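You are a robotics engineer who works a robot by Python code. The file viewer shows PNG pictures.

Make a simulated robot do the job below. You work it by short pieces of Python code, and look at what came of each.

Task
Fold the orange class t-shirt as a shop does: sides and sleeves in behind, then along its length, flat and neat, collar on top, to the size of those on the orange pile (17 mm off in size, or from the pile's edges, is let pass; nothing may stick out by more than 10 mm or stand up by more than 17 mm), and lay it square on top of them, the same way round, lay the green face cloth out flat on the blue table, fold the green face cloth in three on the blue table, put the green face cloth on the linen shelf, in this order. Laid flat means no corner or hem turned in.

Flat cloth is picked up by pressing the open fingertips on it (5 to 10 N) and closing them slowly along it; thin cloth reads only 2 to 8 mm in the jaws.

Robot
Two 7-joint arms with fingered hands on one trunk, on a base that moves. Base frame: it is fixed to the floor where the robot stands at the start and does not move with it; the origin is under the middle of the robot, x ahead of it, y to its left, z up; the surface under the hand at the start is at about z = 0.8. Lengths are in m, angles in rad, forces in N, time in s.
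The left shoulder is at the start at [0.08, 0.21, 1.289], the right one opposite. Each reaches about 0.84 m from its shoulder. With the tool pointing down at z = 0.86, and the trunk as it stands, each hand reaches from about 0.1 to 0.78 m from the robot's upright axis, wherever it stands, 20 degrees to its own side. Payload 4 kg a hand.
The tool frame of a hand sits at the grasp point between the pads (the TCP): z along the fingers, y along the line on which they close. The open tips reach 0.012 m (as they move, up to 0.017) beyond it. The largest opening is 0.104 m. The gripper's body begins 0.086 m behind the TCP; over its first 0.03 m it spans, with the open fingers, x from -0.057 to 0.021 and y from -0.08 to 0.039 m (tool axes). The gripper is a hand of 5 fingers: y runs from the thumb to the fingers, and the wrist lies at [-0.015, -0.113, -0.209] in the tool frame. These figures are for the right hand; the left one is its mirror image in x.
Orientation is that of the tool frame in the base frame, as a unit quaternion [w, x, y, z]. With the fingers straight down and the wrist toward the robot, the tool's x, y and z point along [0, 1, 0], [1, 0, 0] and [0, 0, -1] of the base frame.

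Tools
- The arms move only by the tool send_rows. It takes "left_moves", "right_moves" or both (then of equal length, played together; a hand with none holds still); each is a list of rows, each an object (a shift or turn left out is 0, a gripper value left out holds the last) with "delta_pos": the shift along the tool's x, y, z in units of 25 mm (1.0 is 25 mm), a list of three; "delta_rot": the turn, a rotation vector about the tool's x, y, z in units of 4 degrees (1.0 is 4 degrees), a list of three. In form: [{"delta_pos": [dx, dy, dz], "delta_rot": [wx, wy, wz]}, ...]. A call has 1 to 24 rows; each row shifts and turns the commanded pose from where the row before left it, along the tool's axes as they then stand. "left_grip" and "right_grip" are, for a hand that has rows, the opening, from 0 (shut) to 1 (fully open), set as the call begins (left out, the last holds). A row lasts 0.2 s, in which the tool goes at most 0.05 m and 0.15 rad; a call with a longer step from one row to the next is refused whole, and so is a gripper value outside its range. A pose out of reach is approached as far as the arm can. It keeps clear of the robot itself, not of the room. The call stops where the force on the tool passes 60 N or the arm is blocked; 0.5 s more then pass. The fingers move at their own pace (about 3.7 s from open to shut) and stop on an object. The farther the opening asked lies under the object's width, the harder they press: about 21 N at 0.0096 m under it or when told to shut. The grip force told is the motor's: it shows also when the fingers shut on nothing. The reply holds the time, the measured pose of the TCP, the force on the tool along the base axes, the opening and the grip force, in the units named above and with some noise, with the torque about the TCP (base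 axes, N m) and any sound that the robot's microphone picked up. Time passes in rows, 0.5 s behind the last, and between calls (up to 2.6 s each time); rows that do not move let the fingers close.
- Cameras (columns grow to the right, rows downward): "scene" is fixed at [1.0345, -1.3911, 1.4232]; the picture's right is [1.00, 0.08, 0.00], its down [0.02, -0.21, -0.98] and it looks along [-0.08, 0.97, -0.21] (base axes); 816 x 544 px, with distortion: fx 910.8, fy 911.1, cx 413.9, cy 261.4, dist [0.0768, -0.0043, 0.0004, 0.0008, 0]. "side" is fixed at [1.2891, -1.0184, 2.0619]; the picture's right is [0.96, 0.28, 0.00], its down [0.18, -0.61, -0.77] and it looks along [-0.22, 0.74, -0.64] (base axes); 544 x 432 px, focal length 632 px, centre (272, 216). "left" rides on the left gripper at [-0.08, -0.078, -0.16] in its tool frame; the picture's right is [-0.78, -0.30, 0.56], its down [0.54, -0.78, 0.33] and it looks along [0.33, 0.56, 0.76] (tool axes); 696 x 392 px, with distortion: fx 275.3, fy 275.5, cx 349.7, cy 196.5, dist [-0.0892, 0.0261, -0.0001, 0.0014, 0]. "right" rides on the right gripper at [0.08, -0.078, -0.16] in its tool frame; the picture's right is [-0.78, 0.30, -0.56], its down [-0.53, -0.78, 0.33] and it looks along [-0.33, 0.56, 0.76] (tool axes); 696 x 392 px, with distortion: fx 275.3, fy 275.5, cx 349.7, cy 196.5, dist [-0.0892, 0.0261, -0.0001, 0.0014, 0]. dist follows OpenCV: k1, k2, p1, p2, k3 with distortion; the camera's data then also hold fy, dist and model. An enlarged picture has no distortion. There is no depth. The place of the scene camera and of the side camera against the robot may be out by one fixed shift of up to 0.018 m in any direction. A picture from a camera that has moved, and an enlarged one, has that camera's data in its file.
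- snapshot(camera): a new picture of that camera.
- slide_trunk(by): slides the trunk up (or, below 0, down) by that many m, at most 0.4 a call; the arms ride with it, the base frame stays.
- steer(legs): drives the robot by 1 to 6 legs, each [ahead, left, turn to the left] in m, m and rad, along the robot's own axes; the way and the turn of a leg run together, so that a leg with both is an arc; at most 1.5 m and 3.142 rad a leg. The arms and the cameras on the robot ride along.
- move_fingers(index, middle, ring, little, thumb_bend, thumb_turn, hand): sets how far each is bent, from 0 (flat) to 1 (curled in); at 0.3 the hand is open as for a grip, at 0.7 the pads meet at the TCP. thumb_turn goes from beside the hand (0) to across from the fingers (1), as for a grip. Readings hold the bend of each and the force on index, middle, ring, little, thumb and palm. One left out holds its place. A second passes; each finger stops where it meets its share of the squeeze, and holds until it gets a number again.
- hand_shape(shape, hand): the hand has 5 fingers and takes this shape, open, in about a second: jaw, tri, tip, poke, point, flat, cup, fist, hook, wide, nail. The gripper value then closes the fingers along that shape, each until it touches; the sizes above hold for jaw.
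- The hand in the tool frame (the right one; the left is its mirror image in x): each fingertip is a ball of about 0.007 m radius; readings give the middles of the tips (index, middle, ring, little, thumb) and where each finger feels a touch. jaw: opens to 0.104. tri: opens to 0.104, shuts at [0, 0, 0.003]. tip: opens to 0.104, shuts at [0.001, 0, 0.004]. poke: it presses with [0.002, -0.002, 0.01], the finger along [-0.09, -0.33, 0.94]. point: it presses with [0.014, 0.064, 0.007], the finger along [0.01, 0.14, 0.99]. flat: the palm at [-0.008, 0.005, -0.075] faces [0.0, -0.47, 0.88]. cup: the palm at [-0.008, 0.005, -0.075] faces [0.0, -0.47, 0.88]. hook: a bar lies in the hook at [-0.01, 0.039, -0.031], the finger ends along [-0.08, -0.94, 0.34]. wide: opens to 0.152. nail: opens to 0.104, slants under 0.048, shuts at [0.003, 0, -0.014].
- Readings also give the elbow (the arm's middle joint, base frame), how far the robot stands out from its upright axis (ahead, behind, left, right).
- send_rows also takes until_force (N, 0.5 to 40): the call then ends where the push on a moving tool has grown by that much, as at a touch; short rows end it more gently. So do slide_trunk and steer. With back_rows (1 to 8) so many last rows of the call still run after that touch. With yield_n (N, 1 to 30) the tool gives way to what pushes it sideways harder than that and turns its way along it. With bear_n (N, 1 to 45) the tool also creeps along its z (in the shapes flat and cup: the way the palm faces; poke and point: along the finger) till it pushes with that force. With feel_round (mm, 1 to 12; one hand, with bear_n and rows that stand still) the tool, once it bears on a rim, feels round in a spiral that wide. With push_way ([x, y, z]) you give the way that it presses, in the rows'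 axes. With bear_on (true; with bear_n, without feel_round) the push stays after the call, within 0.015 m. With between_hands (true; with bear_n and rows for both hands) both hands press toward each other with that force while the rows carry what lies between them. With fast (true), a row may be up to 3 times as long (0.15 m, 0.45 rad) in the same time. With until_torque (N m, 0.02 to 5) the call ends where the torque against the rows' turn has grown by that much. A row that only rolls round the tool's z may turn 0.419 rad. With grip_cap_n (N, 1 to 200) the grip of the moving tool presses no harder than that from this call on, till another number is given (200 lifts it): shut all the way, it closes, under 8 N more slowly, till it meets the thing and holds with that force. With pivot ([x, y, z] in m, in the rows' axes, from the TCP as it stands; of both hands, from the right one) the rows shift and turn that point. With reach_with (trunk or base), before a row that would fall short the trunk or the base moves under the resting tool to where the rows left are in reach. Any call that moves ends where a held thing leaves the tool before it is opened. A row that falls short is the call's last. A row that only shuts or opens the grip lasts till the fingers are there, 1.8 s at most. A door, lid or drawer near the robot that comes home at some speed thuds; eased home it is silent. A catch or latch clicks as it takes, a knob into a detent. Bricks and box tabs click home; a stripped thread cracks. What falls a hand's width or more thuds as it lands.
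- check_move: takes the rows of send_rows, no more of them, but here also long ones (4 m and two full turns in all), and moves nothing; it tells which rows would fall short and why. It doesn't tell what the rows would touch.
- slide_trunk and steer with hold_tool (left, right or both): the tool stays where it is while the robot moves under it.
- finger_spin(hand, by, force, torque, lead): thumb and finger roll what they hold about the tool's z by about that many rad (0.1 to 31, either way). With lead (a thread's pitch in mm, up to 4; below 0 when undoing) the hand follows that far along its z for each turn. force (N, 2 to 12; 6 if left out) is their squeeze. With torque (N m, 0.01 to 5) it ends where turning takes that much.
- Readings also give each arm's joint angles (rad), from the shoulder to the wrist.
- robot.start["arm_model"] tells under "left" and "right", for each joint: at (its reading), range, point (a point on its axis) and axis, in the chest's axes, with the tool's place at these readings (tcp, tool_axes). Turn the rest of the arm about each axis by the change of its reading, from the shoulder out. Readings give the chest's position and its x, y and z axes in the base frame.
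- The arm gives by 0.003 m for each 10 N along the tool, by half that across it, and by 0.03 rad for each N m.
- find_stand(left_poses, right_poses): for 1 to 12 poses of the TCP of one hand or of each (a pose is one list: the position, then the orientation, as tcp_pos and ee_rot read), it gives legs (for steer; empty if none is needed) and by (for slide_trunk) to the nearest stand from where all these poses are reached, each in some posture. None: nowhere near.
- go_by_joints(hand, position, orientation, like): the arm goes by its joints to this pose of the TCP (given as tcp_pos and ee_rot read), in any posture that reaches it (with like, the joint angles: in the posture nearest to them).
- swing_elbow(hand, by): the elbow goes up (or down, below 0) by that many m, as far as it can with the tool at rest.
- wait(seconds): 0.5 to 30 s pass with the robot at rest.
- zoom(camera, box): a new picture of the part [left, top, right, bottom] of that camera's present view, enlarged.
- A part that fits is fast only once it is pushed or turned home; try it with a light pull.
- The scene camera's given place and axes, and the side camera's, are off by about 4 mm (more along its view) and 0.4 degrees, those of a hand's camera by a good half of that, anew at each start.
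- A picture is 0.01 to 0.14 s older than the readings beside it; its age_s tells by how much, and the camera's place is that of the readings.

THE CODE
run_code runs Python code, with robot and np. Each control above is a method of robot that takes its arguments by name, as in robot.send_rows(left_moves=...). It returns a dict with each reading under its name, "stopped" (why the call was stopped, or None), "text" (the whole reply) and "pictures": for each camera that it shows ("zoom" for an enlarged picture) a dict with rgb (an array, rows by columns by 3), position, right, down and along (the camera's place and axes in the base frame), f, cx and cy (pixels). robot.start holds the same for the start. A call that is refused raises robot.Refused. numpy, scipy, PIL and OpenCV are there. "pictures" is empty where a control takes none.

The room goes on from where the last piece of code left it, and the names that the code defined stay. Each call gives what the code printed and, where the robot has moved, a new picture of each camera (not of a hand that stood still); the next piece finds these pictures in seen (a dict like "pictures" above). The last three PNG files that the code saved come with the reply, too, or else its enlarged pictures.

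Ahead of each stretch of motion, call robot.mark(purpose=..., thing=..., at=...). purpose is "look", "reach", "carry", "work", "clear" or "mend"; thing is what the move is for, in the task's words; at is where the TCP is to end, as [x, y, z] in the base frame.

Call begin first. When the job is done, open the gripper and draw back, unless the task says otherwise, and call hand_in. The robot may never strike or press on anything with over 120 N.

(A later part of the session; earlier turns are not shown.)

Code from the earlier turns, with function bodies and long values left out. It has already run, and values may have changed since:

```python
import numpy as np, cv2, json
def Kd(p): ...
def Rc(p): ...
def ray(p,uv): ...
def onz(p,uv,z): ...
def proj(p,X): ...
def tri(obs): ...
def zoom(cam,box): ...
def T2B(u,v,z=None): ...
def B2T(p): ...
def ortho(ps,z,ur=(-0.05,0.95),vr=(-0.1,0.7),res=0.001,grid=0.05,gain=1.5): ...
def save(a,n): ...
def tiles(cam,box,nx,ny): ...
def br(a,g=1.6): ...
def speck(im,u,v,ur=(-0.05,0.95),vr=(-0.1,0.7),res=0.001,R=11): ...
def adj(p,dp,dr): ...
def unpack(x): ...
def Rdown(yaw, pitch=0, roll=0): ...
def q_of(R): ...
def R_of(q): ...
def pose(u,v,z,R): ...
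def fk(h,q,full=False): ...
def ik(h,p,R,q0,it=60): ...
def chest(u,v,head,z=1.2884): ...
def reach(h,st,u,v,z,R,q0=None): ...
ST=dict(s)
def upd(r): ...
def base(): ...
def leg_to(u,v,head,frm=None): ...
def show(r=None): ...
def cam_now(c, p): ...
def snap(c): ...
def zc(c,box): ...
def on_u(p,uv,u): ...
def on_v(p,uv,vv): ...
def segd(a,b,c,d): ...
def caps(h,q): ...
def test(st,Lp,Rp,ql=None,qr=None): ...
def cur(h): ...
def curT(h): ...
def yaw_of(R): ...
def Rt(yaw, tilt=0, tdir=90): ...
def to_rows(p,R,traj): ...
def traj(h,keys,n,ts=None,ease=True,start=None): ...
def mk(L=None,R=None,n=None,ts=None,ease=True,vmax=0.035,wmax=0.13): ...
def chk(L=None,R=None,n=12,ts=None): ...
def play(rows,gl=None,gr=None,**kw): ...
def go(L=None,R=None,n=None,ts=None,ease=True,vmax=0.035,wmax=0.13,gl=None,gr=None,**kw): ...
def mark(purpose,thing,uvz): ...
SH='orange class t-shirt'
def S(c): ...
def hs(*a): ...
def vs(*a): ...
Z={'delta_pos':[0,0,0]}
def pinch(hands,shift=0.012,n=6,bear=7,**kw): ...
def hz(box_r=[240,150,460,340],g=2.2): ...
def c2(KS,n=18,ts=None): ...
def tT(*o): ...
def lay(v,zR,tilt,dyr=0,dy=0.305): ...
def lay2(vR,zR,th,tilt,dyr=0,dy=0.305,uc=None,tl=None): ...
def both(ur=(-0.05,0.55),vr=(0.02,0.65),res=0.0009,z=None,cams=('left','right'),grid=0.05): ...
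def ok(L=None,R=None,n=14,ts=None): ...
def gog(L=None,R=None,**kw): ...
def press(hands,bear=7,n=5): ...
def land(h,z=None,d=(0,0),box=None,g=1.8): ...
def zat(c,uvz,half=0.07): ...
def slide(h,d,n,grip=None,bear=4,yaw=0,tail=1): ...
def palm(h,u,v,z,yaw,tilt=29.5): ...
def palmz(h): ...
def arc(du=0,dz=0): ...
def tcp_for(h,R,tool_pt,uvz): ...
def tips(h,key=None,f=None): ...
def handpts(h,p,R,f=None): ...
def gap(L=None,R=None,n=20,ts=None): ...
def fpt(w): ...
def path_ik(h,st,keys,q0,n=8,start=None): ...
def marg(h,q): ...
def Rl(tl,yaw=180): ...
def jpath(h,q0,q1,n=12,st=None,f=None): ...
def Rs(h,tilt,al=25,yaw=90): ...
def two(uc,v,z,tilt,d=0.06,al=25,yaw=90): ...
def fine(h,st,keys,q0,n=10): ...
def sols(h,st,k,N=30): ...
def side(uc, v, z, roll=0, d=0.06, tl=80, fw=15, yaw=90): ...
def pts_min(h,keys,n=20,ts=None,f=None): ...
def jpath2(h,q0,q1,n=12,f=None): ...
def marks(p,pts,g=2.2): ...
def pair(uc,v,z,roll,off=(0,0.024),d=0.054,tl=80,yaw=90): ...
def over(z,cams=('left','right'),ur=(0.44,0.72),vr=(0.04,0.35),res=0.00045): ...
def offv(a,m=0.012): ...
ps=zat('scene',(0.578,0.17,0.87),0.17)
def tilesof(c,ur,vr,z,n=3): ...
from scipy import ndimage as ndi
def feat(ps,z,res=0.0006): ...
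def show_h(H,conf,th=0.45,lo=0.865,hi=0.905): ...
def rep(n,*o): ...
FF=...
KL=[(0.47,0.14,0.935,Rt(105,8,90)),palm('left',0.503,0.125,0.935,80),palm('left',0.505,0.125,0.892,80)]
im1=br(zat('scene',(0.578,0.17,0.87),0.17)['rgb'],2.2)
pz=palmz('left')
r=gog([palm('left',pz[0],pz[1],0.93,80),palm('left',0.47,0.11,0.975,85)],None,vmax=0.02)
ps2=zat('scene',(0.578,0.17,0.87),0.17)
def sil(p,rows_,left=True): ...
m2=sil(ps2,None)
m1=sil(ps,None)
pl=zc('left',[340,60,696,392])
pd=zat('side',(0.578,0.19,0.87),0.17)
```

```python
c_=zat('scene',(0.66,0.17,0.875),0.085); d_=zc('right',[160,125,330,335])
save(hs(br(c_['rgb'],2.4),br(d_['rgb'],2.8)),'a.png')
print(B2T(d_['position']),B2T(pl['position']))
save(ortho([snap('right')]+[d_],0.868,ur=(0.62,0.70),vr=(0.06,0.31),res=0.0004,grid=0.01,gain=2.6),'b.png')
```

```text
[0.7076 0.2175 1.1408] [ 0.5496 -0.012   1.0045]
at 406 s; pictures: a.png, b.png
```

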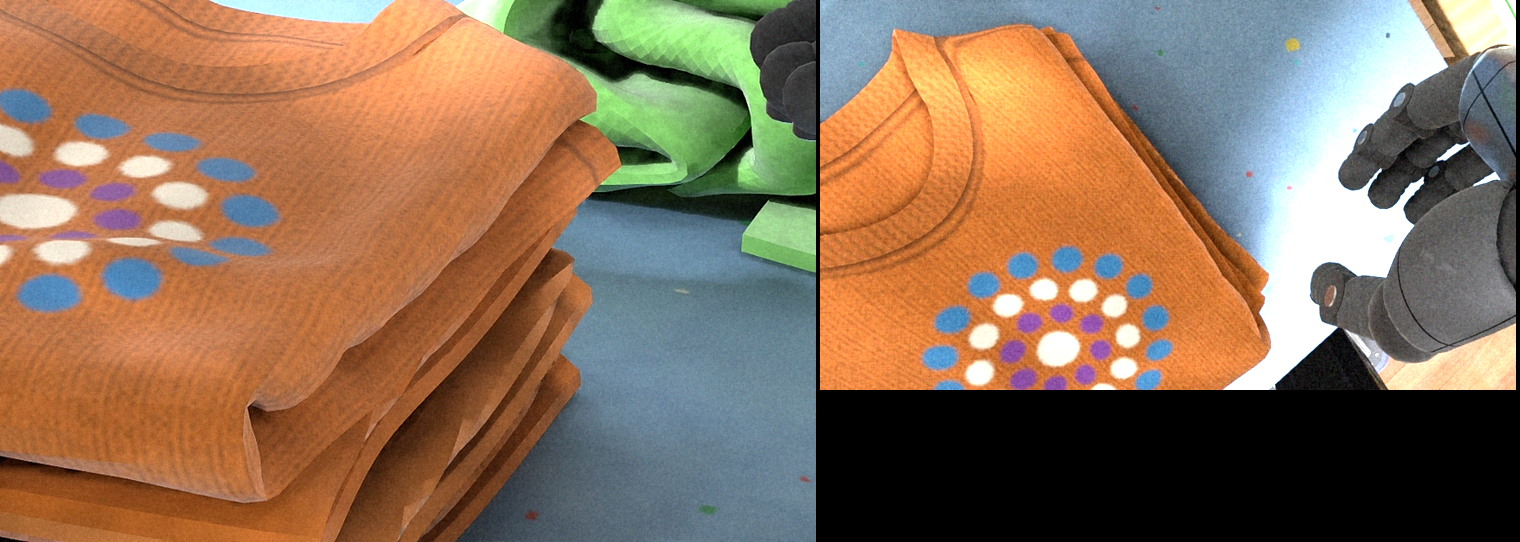

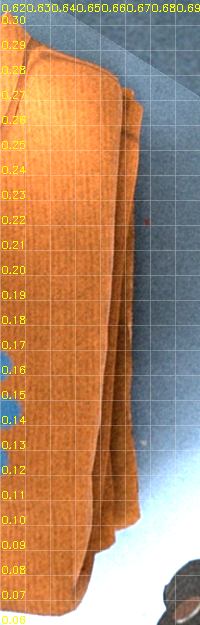

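```python
edge=[(232,45),(270,95),(310,140),(355,200),(392,255),(412,295),(435,330)]
def curve_hit(p,px,q,curve):
    best=None; c=np.array(curve,float); cc=np.vstack([np.linspace(c[i],c[i+1],30) for i in range(len(c)-1)])
    for x in cc:
        X,e=tT((p,px),(q,tuple(x)))
        if best is None or max(e)<best[1]: best=(X,max(e))
    return np.round(best[0],3),best[1]
for px in [(545,110),(500,190),(470,245),(400,305),(342,350),(290,405)]: print(px,curve_hit(c_,px,d_,edge))
print('dots',tT((c_,(252,210)),(d_,(306,265))),tT((c_,(240,246)),(d_,(337,288))),tT((c_,(200,256)),(d_,(341,318))),tT((c_,(132,279)),(d_,(341,350))))
```

```text
(545, 110) (array([0.669, 0.237, 0.887]), 0.0)
(500, 190) (array([0.668, 0.206, 0.881]), 0.0)
(470, 245) (array([0.666, 0.191, 0.874]), 0.1)
(400, 305) (array([0.663, 0.151, 0.877]), 0.0)
(342, 350) (array([0.659, 0.126, 0.877]), 0.1)
(290, 405) (array([0.654, 0.107, 0.873]), 0.0)
dots (array([0.6287, 0.1621, 0.8861]), [1.2, 1.2]) (array([0.6321, 0.1433, 0.8868]), [0.9, 0.9]) (array([0.6262, 0.1309, 0.8894]), [0.6, 0.6]) (array([0.616 , 0.1173, 0.8883]), [1.0, 1.0])
at 406 s; pictures: none, as the robot has not moved
```

```python
KL=[(0.41,0.17,0.985,Rs('left',0,22,115))]
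Q,e,m,dq,el=fine('left',base(),[(*curT('left'),cur('left')[1])]+KL,np.array(ST['left_joint angles']),8); print(round(e,4),round(m,2),round(dq,2),np.round(Q[-1],2),np.round(el[-1],2))
mark('clear',SH,KL[-1][:3])
r=gog(KL,None,vmax=0.025,gl=0.5)
print(ST['left_shape'],ST['left_joint angles'])
PLs=snap('left'); print(B2T(PLs['position']))
save(over(0.875),'a.png')
```

```text
0.0 0.06 0.15 [ 1.05  1.4  -2.08  2.22  0.35 -1.15  2.12] [ 0.09 -0.04  1.25]
left uvz [0.4101 0.1694 0.985 ] F [-1.0, 0.0, 1.3] w 0.096 grip 0.1 ff [0.0, 0.0, 0.0, 0.0, 0.0, 0.1]
right uvz [0.7238 0.137  0.9638] F [2.1, 2.0, -0.4] w 0.0301 grip 0.1 ff [0.0, 0.1, 0.0, 0.0, 0.1, 0.0]
t 408.4 base [ 0.567 -0.249 89.872] chest z 1.2914
flat [1.07, 1.401, -2.1, 2.236, 0.309, -1.145, 2.142]
[0.4569 0.1033 1.1644]
at 408 s; pictures: scene, left, side, a.png
```

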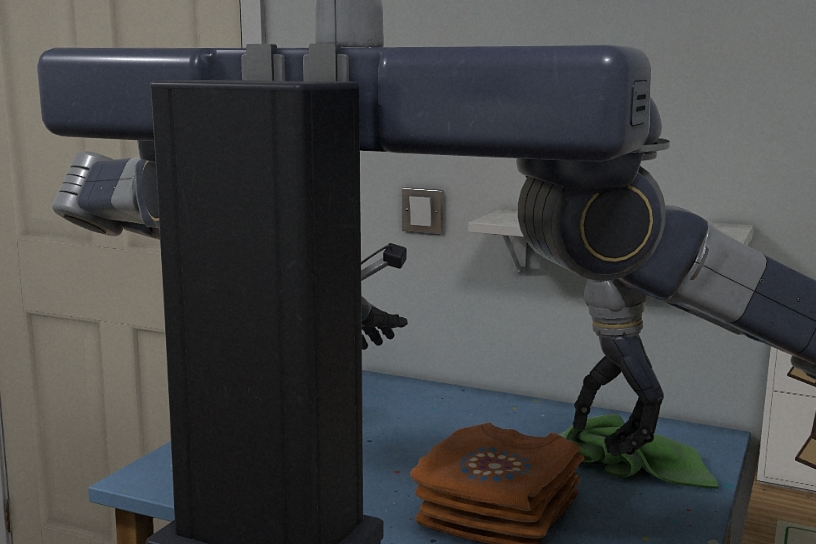

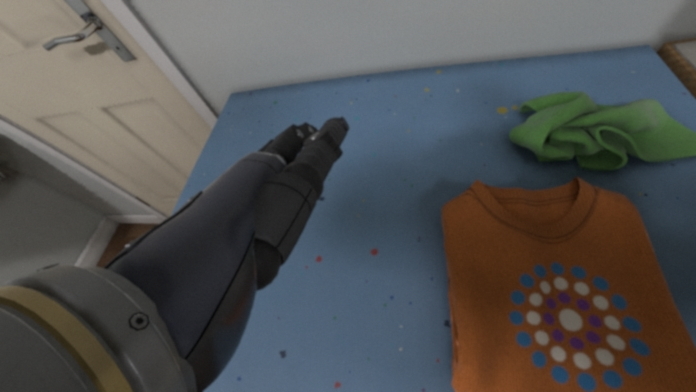

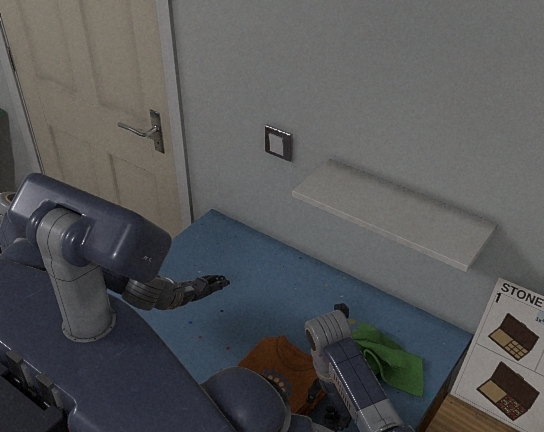

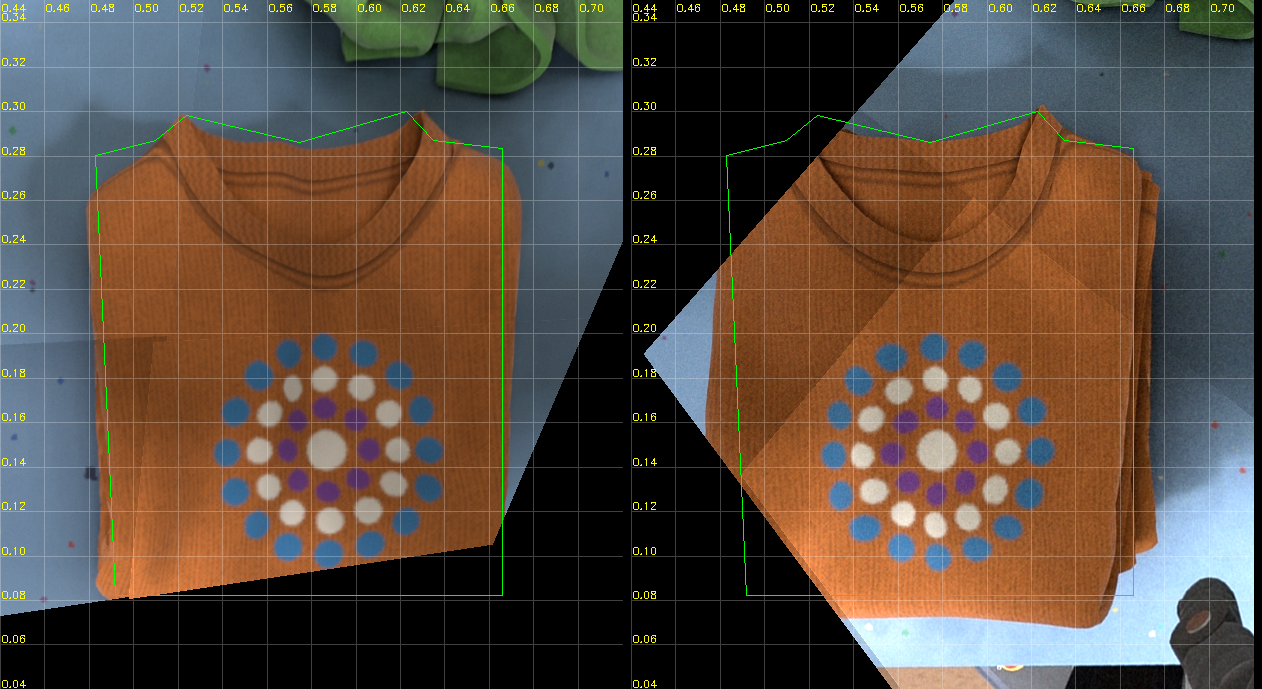

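```python
gl_=zc('left',[500,70,696,190]); gs=zat('scene',(0.72,0.44,0.82),0.17); gd=zat('side',(0.72,0.44,0.82),0.17); gr_=zc('right',[0,0,260,146])
save(hs(br(gs['rgb'],2.2),br(gd['rgb'],2.5)),'a.png'); save(hs(br(gl_['rgb'],2.0),br(gr_['rgb'],2.8)),'b.png')
```

```text
at 408 s; pictures: a.png, b.png
```

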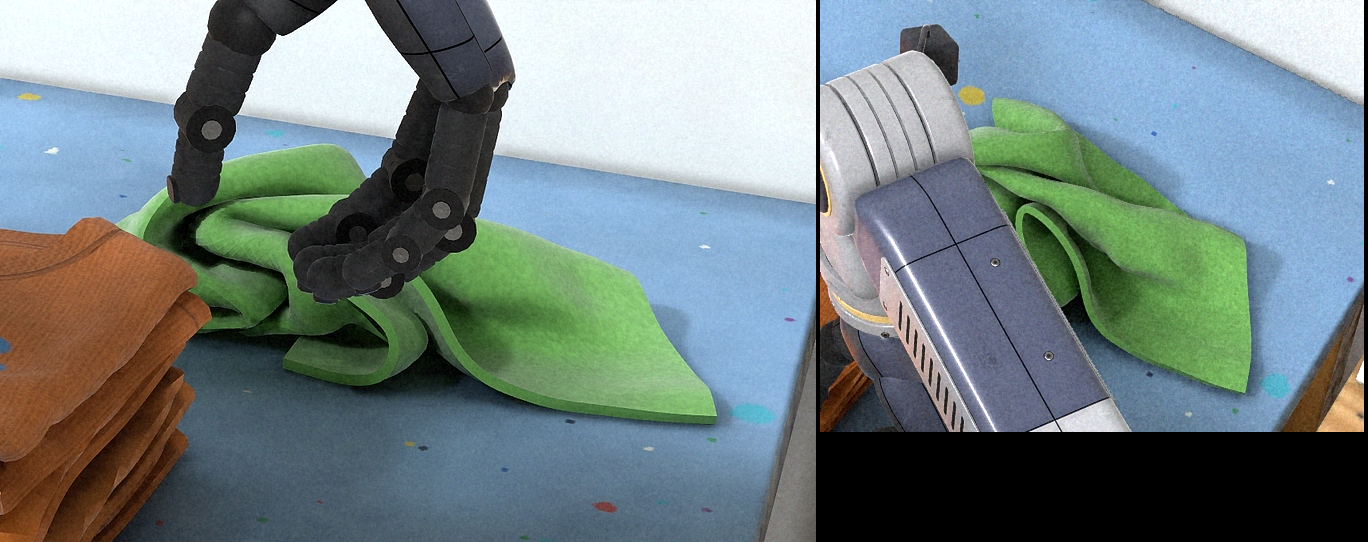

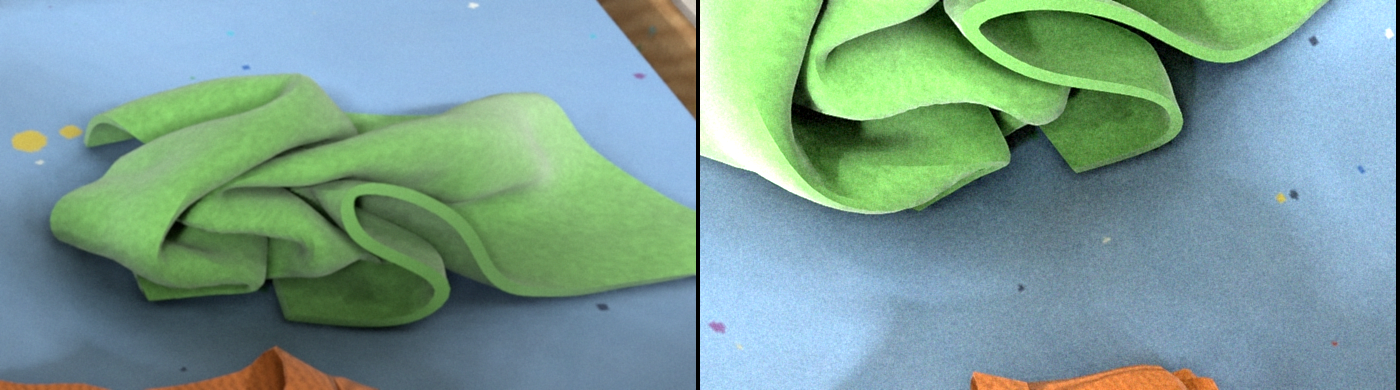

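```python
def rp(n,*o):
    X,e=tT(*o); print(f'{n:10s}',np.round(X,3),e); return X
A=rp('A',(gs,(716,416)),(gd,(425,388)))
B=rp('B',(gs,(284,362)),(gl_,(284,317)),(gr_,(377,170)))
B2=rp('B back',(gs,(300,337)),(gl_,(275,281)),(gr_,(343,128)))
c1=rp('curl',(gs,(397,350)),(gl_,(447,290)),(gr_,(482,122)))
c2=rp('loop',(gl_,(342,215)),(gr_,(270,28)),(gd,(197,222)))
c3=rp('top',(gl_,(375,183)),(gd,(212,202)))
c4=rp('foot',(gs,(490,385)),(gl_,(520,292)),(gr_,(520,60)))
c5=rp('far bump',(gs,(635,275)),(gl_,(548,98)),(gd,(425,238)))
c6=rp('left',(gl_,(52,215)),(gs,(125,215)))
c7=rp('far left',(gl_,(86,140)),(gd,(174,100)))
save(hs(ortho([snap('left'),gl_],0.805,ur=(0.56,0.9),vr=(0.3,0.58),res=0.0005,grid=0.02,gain=1.8),ortho([snap('side'),gd],0.805,ur=(0.56,0.9),vr=(0.3,0.58),res=0.0005,grid=0.02,gain=2.2)),'a.png')
```

```text
A          [0.848 0.397 0.802] [0.4, 0.4]
B          [0.683 0.369 0.802] [1.8, 2.6, 1.4]
B back     [0.683 0.386 0.805] [3.2, 2.4, 1.1]
curl       [0.728 0.361 0.821] [2.1, 1.6, 2.7]
loop       [0.69  0.393 0.844] [5.1, 6.4, 1.4]
top        [0.695 0.395 0.859] [3.6, 3.6]
foot       [0.761 0.375 0.808] [3.6, 4.8, 7.4]
far bump   [0.804 0.476 0.821] [0.5, 4.2, 4.5]
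left       [0.596 0.421 0.826] [7.6, 7.6]
far left   [0.619 0.486 0.812] [6.3, 6.3]
at 408 s; pictures: a.png
```

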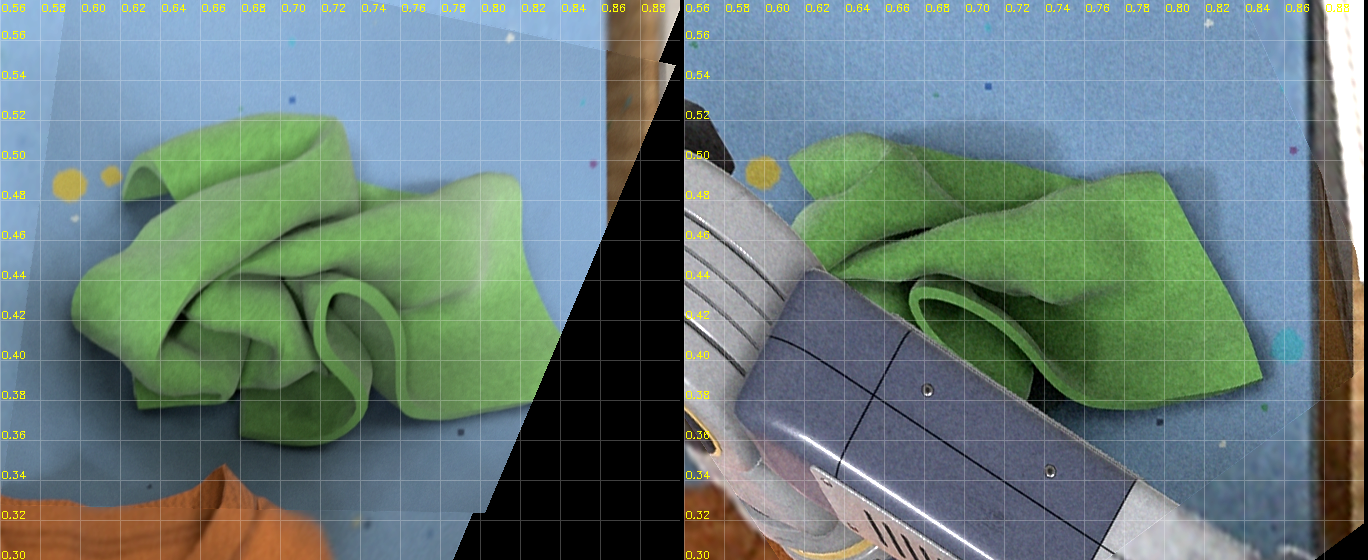

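```python
GC='green face cloth'
bis=np.radians(155); ea=np.array([np.cos(bis),np.sin(bis)]); PA=np.array([0.848,0.396])+0.028*ea
mark('reach',GC,(*PA,0.812))
r=upd(robot.steer(legs=[leg_to(0.53,-0.135,90)])); show(r)
KR=[(0.78,0.34,0.93,Rdown(110)),(*PA,0.85,Rdown(155))]; KL=[(0.32,0.27,0.985,Rs('left',0,15,105)),(0.25,0.26,0.985,Rs('left',0,10,100))]
Q,e,m,dq,el=fine('right',base(),[(*curT('right'),cur('right')[1])]+KR,np.array(ST['right_joint angles']),8); print(round(e,4),round(m,2),round(dq,2),np.round(Q[-1],2),np.round(el[::3],2))
pts_min('right',KR,8)
```

```text
left uvz [0.3715 0.2845 0.9849] F [-0.2, 1.2, 1.3] w 0.096 grip 0.0 ff [0.1, 0.1, 0.0, 0.0, 0.1, 0.0]
right uvz [0.6843 0.2524 0.9638] F [-0.1, 2.5, 1.2] w 0.0301 grip 0.0 ff [0.0, 0.0, 0.0, 0.1, 0.0, 0.0]
t 410.3 base [ 0.533 -0.131 90.101] chest z 1.2913
0.0002 0.32 0.41 [ 0.92  1.16 -1.79  0.92  2.06 -0.94 -1.41] [[0.97 0.1  1.17]
 [1.   0.07 1.2 ]
 [1.02 0.03 1.23]
 [1.02 0.07 1.28]
 [1.01 0.06 1.22]
 [0.98 0.1  1.17]]
[0.704 0.268 0.961] table 0.947 pile 0.947
[0.73  0.29  0.955] table 0.943 pile 0.943
[0.757 0.315 0.944] table 0.935 pile 0.935
[0.78 0.34 0.93] table 0.926 pile 0.926
[0.798 0.363 0.911] table 0.907 pile 0.907
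[0.811 0.383 0.888] table 0.884 pile 0.884
[0.819 0.398 0.866] table 0.862 pile 0.862
[0.823 0.408 0.85 ] table 0.846 pile 0.846
at 410 s; pictures: scene, right, left, side
```

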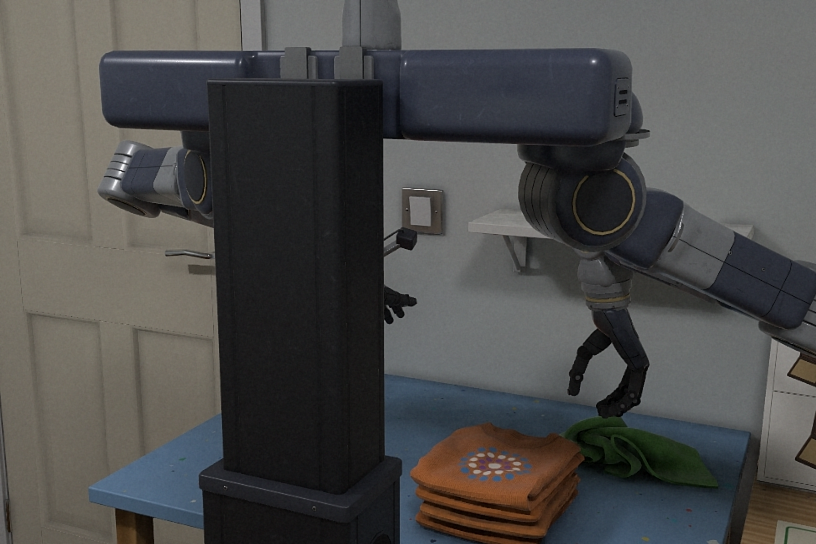

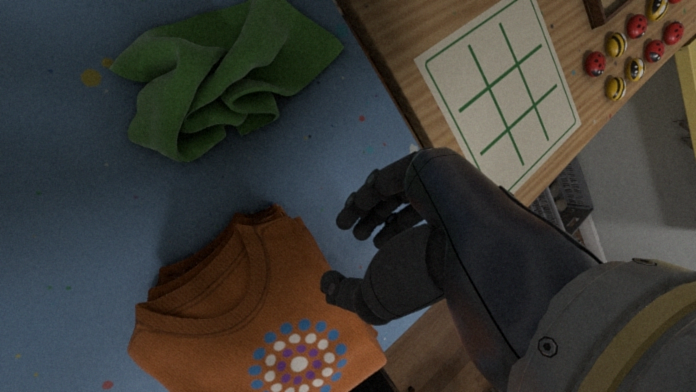

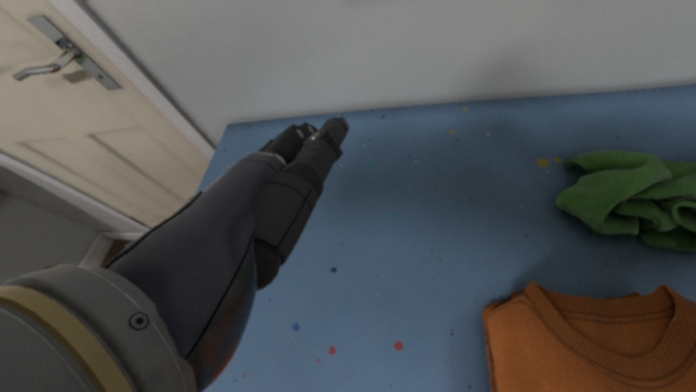

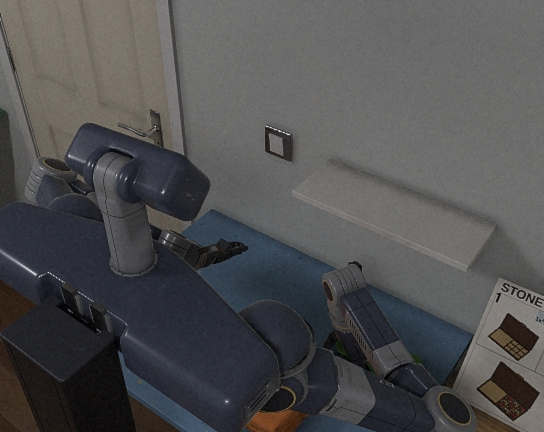

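```python
qr0=np.array(ST['right_joint angles']); ql0=np.array(ST['left_joint angles']); print(qr0,ql0)
hovR=(0.815,0.40,0.92,Rdown(150))
qr1,e,el=reach('right',base(),*hovR,q0=np.array([0.2,0.7,-0.4,1.3,0.6,-1.4,-0.4])); print(qr1,e,el)
jpath2('right',qr0,qr1,8)
hovL=(0.22,0.30,0.985,Rs('left',0,10,95))
ql1,e,el=reach('left',base(),*hovL,q0=np.array([0.3,0.6,-0.5,1.8,0.2,-1.6,0.4])); print(ql1,e,el)
jpath2('left',ql0,ql1,6)
```

```text
[ 0.878  1.105 -1.614  1.934  1.021 -1.772  2.244] [ 1.058  1.415 -2.107  2.238  0.309 -1.143  2.161]
[ 0.6168  0.653  -0.3516  1.1899  0.8403 -1.6189 -1.235 ] 8.24363410802447e-05 [0.8455 0.0793 1.0392]
0.0 tcp [0.687 0.25  0.966] elb [0.96 0.1  1.16] max v 0.329 minz near 0.951
0.12 tcp [0.677 0.281 0.983] elb [0.95 0.1  1.14] max v 0.348 minz near 0.966
0.25 tcp [0.678 0.309 0.997] elb [0.94 0.1  1.12] max v 0.365 minz near 0.979
0.38 tcp [0.69  0.333 1.006] elb [0.92 0.1  1.11] max v 0.395 minz near 0.988
0.5 tcp [0.71  0.354 1.007] elb [0.91 0.1  1.09] max v 0.415 minz near 0.99
0.62 tcp [0.736 0.372 0.999] elb [0.89 0.1  1.08] max v 0.441 minz near 0.985
0.75 tcp [0.764 0.386 0.982] elb [0.88 0.09 1.06] max v 0.457 minz near 0.971
0.88 tcp [0.791 0.396 0.956] elb [0.86 0.09 1.05] max v 0.462 minz near 0.948
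1.0 tcp [0.815 0.4   0.923] elb [0.85 0.08 1.04] max v 0.456 minz near 0.918
[ 0.8232  0.2414 -0.3131  1.9815  0.4507 -1.6342 -0.1895] 1.9675231617454045e-06 [ 0.28   -0.0224  0.9931]
0.0 tcp [0.374 0.281 0.987] elb [0.06 0.08 1.26] max v 0.37 minz near 0.997
0.17 tcp [0.409 0.328 1.041] elb [0.07 0.08 1.19] max v 0.42 minz near 1.064
0.33 tcp [0.406 0.363 1.088] elb [0.1  0.07 1.13] max v 0.454 minz near 1.12
0.5 tcp [0.37  0.383 1.111] elb [0.14 0.06 1.08] max v 0.474 minz near 1.148
0.67 tcp [0.317 0.383 1.1  ] elb [0.18 0.04 1.04] max v 0.476 minz near 1.138
0.83 tcp [0.262 0.356 1.056] elb [0.23 0.01 1.01] max v 0.455 minz near 1.086
1.0 tcp [0.22  0.3   0.988] elb [ 0.28 -0.02  1.  ] max v 0.404 minz near 1.005
at 410 s; pictures: none, as the robot has not moved
```

```python
hovR=(0.815,0.375,0.92,Rdown(150))
qr1,e,el=reach('right',base(),*hovR,q0=qr1)
P=pose(*hovR)
r=upd(robot.go_by_joints(hand='right',position=P[:3],orientation=P[3:],like=[float(x) for x in qr1])); show(r)
r=gog([(0.22,0.28,0.985,Rs('left',0,10,95))],[(*PA,0.845,Rdown(155))],gr=0.038/0.104,vmax=0.025)
r=upd(robot.hand_shape(shape='jaw',hand='left'))
print(ST['left_joint angles'],ST['right_joint angles'])
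save(hs(land('right',z=0.808),br(zat('scene',(0.82,0.41,0.82),0.1)['rgb'],2.2)),'a.png')
```

```text
left uvz [0.3718 0.2841 0.9851] F [-0.2, 0.8, 1.0] w 0.096 grip 0.0 ff [0.0, 0.0, 0.1, 0.0, 0.0, 0.0]
right uvz [0.8159 0.3749 0.9197] F [0.4, 2.5, 0.7] w 0.0301 grip 0.1 ff [0.0, 0.0, 0.0, 0.1, 0.0, 0.0]
t 414.6 base [ 0.533 -0.131 90.101] chest z 1.2909
left uvz [0.2193 0.2803 0.9853] F [-2.0, 1.9, -1.4] w 0.096 grip 0.1 ff [0.1, 0.0, 0.0, 0.0, 0.0, 0.0]
right uvz [0.8221 0.4081 0.8453] F [0.1, 1.5, 2.1] w 0.0366 grip 0.0 ff [0.0, 0.1, 0.1, 0.0, 0.0, 0.1]
t 417.5 base [ 0.533 -0.131 90.101] chest z 1.2911
[1.51, 1.677, -2.093, 2.054, 0.86, -0.497, 1.117] [0.592, 0.668, -0.349, 0.902, 0.86, -1.477, -1.491]
at 419 s; pictures: scene, right, left, side, a.png
```

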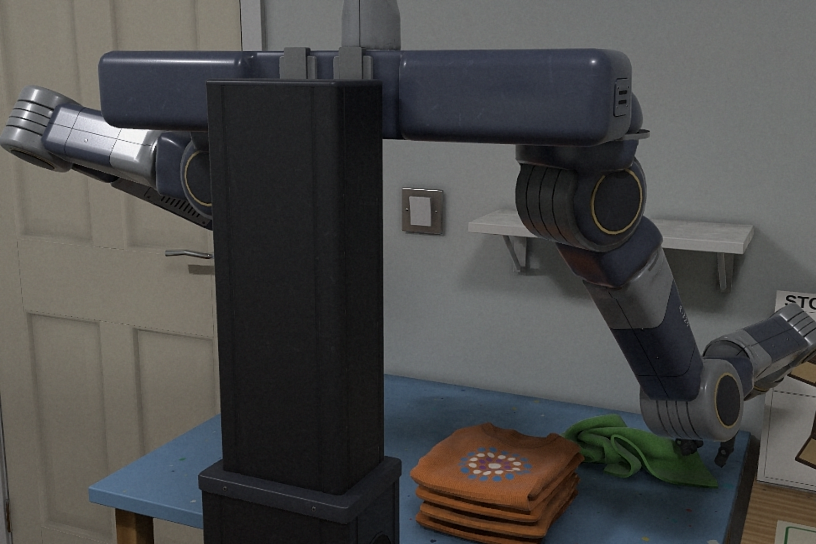

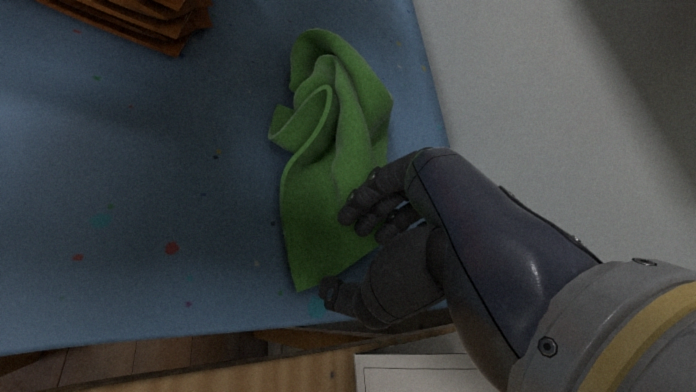

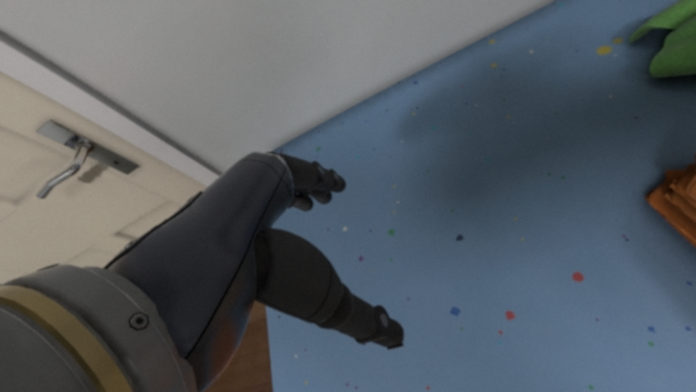

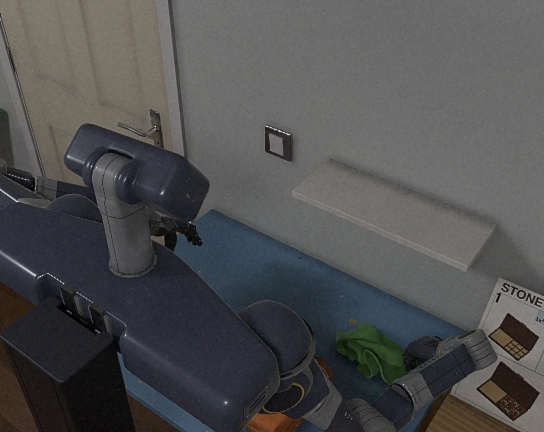

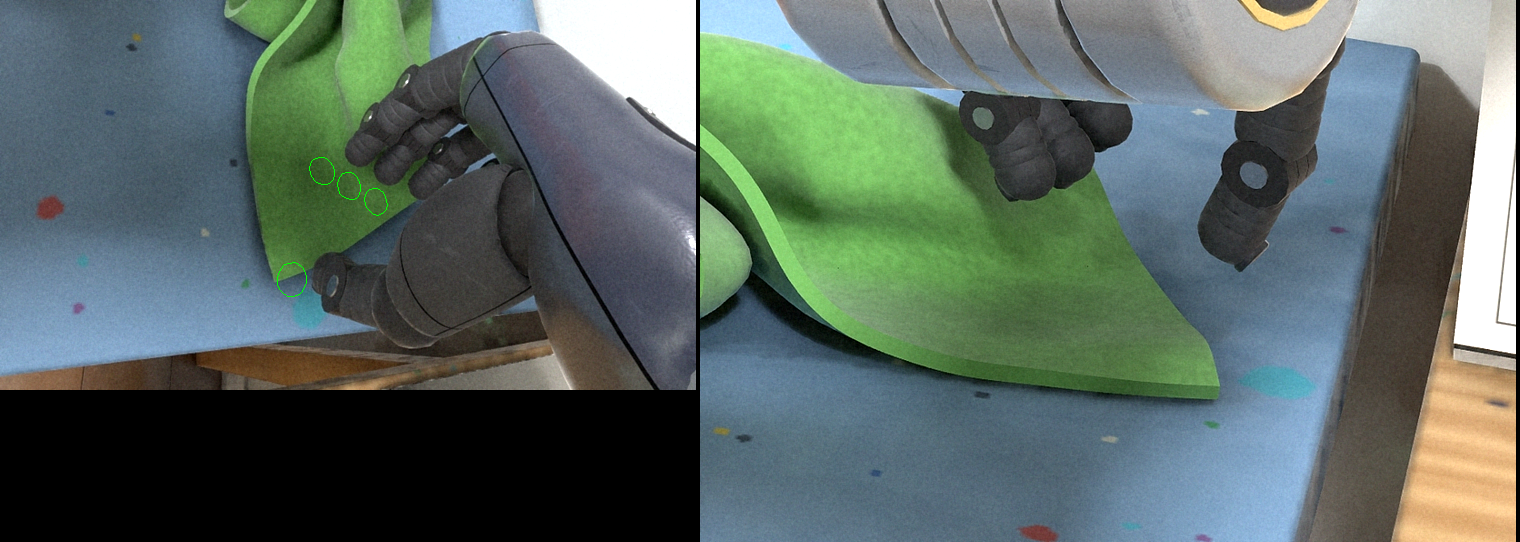

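```python
p=zc('right',[230,130,450,350]); Ac=B2T(onz(p,(275,283),0.803)); print(Ac)
PA=Ac[:2]+(0.009+0.0255)*ea; print(PA)
r=go(None,[(*PA,0.83,Rdown(155)),(*PA,0.818,Rdown(155))],n=5); show(r)
press(['right'],7,5)
im1=br(zat('scene',(0.82,0.41,0.82),0.08)['rgb'],2.2)
pinch(['right'],shift=-0.012,n=6,bear=7)
save(hs(im1,br(zat('scene',(0.82,0.41,0.82),0.08)['rgb'],2.2)),'a.png'); save(br(zc('right',[270,190,400,310])['rgb'],2.6),'b.png')
```

```text
[0.8477 0.3909 0.803 ]
[0.8165 0.4055]
left uvz [0.2199 0.2805 0.9852] F [-1.9, 2.1, -1.5] w 0.1006 grip 0.1 ff [0.1, 0.0, 0.0, 0.0, 0.0, 0.0]
right uvz [0.8162 0.4052 0.8184] F [-1.2, 1.7, 1.4] w 0.0366 grip 0.1 ff [0.0, 0.0, 0.0, 0.0, 0.0, 0.0]
t 419.9 base [ 0.533 -0.131 90.101] chest z 1.2911
left uvz [0.2195 0.28   0.9853] F [-2.1, 2.5, -1.3] w 0.1006 grip 0.0 ff [0.1, 0.0, 0.0, 0.0, 0.0, 0.0]
right uvz [0.816  0.4055 0.8143] F [-0.3, -0.8, 6.2] w 0.0376 grip 0.1 ff [0.0, 0.0, 0.1, 0.0, 0.0, 0.0]
t 421.4 base [ 0.533 -0.131 90.101] chest z 1.2912
left uvz [0.2196 0.2801 0.9852] F [-2.1, 1.8, -1.2] w 0.1006 grip 0.1 ff [0.0, 0.1, 0.0, 0.0, 0.0, 0.0]
right uvz [0.827  0.4015 0.8139] F [-0.6, 3.4, 3.3] w 0.0 grip 21.5 ff [0.0, 0.1, 0.0, 0.0, 0.1, 0.0]
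t 423.7 base [ 0.533 -0.131 90.101] chest z 1.2911
at 424 s; pictures: scene, right, side, a.png, b.png
```

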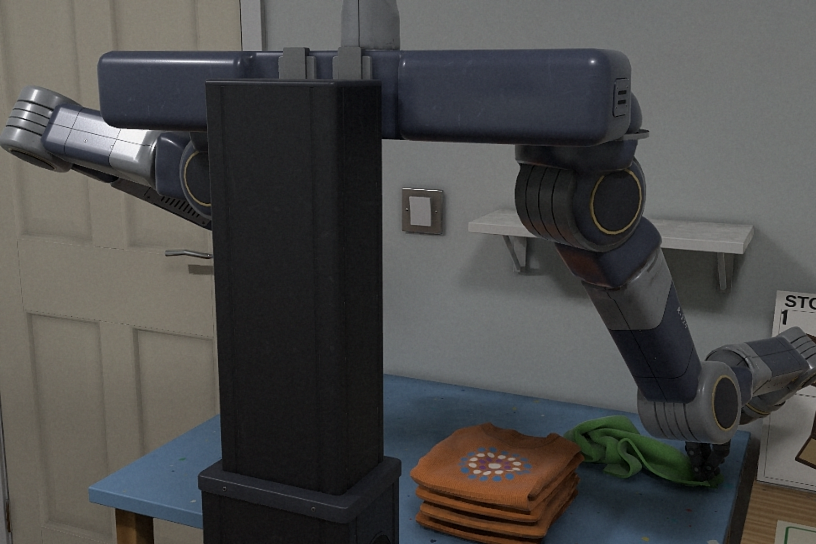

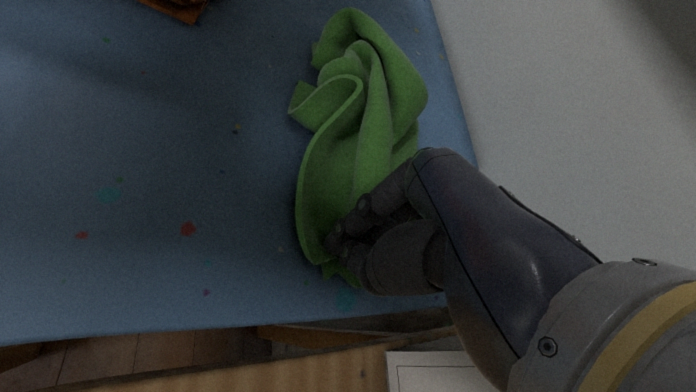

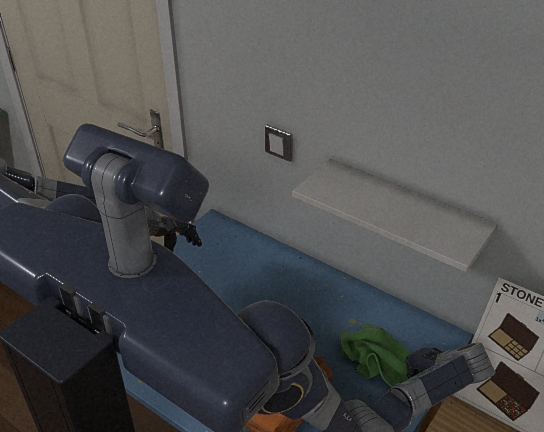

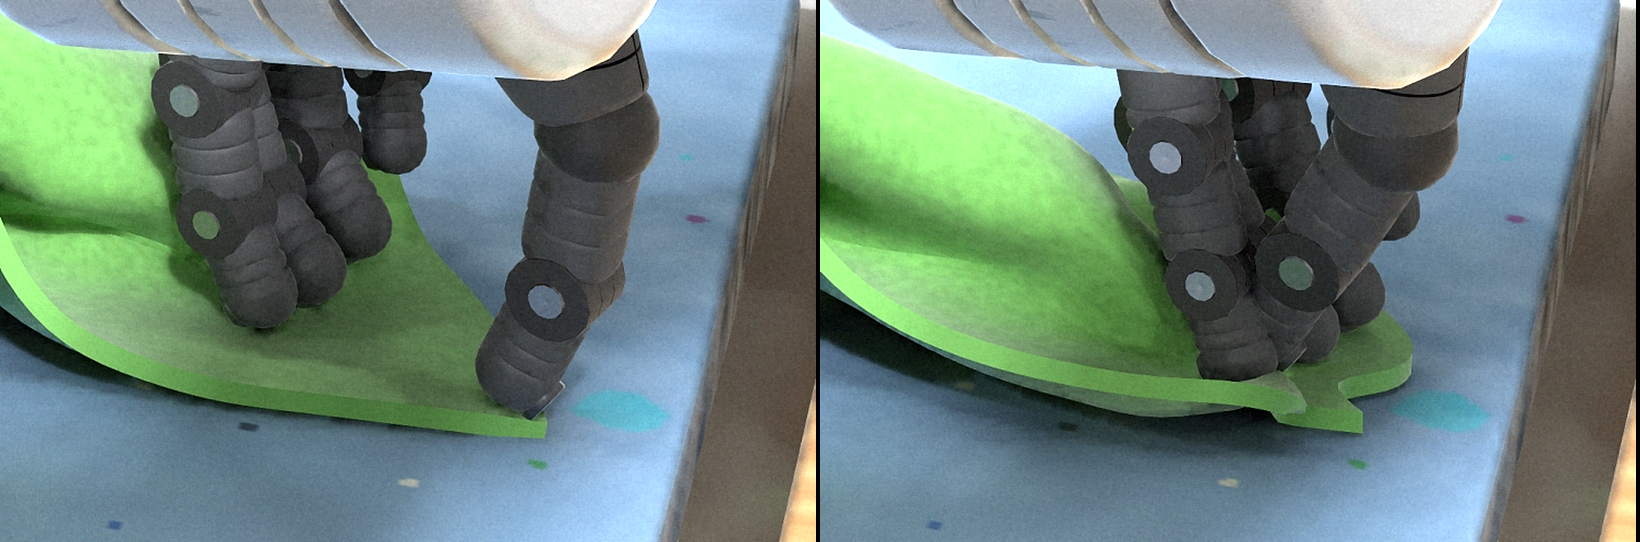

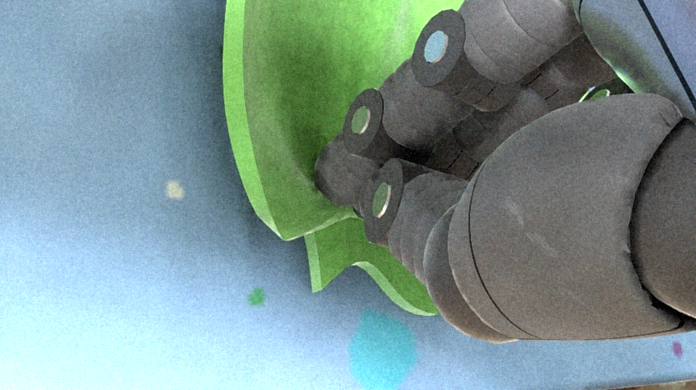

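```python
mark('carry',GC,(0.38,0.10,0.815))
KR=[(0.82,0.402,0.88,Rdown(148)),(0.76,0.40,0.97,Rt(125,10,90))]
r=gog(None,KR,vmax=0.02)
save(hs(br(zat('scene',(0.72,0.42,0.88),0.2)['rgb'],2.2),br(zat('side',(0.72,0.42,0.88),0.2)['rgb'],2.4)),'a.png')
```

```text
left uvz [0.2194 0.2805 0.9847] F [-2.0, 2.1, -0.9] w 0.1006 grip 0.1 ff [0.0, 0.0, 0.0, 0.0, 0.0, 0.1]
right uvz [0.7589 0.3998 0.9671] F [0.0, 1.8, 0.3] w 0.0 grip 3.0 ff [0.1, 0.0, 0.0, 0.0, 0.1, 0.0]
t 427.0 base [ 0.533 -0.131 90.101] chest z 1.2911
at 427 s; pictures: scene, right, side, a.png
```

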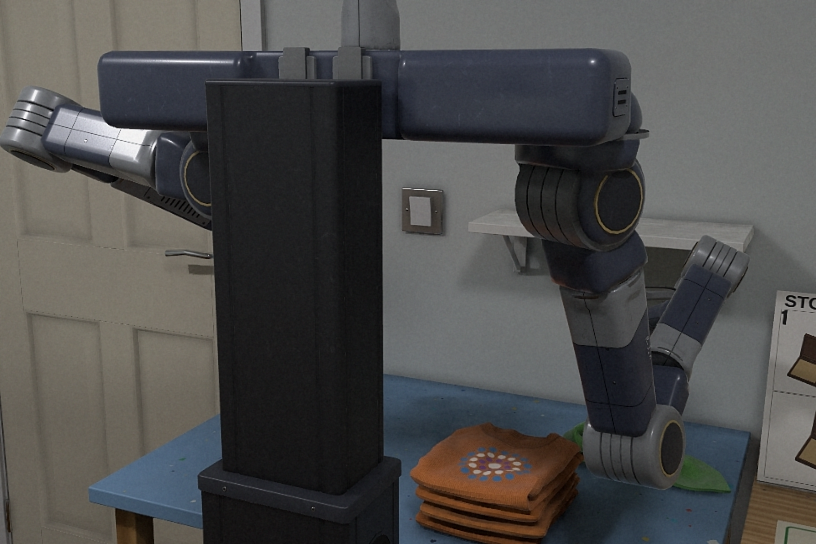

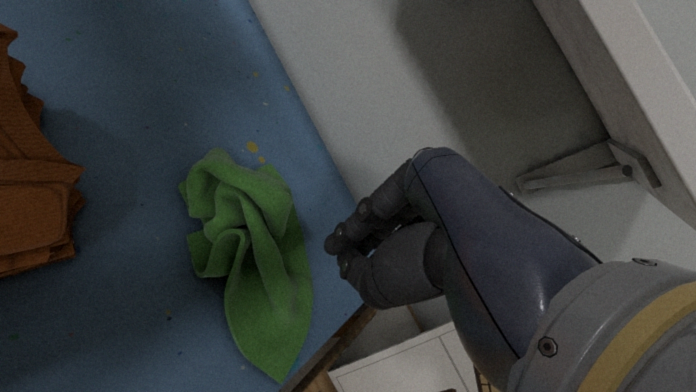

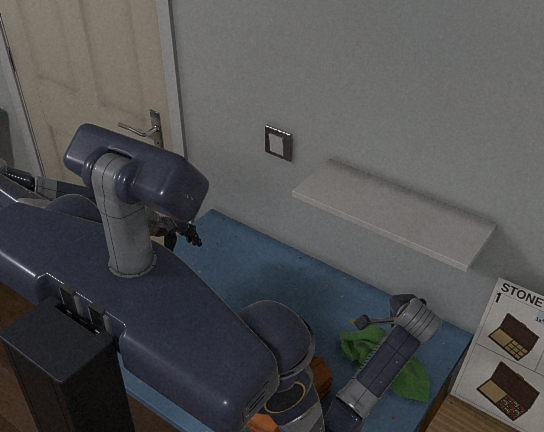

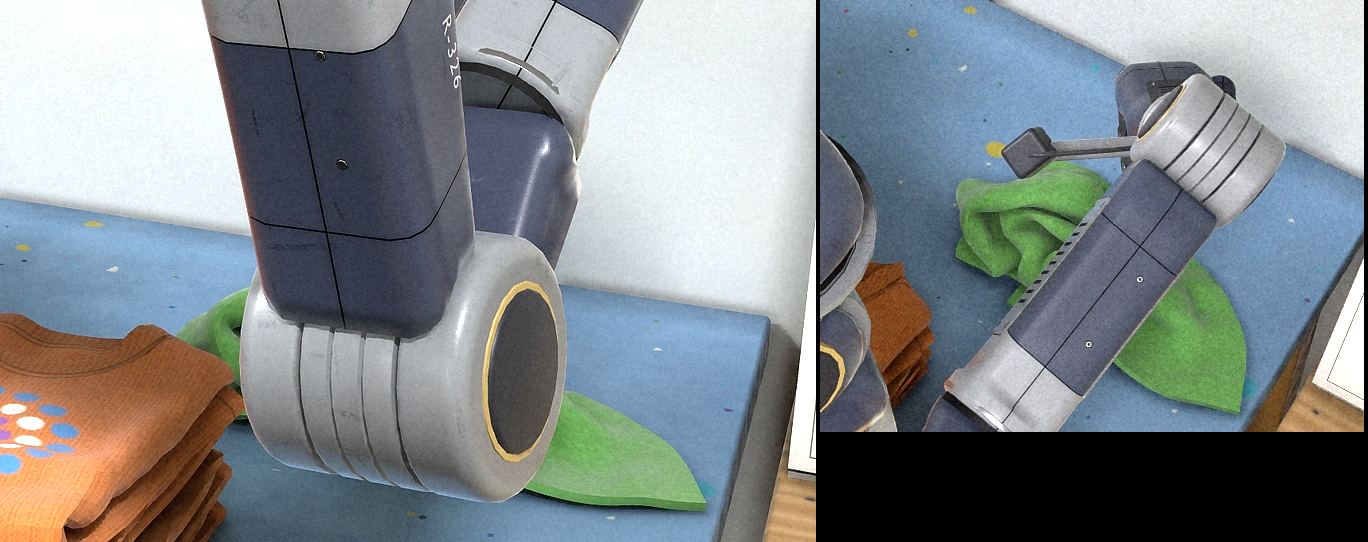

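```python
gs=zat('scene',(0.82,0.41,0.82),0.1); gd=zat('side',(0.80,0.42,0.82),0.12); gr_=zc('right',[170,200,340,392])
save(hs(br(gs['rgb'],2.2),br(gd['rgb'],2.5)),'a.png'); save(hs(br(gr_['rgb'],2.6),ortho([snap('right'),gr_],0.804,ur=(0.6,0.92),vr=(0.32,0.54),res=0.0005,grid=0.02,gain=2.4)),'b.png')
```

```text
at 427 s; pictures: a.png, b.png
```

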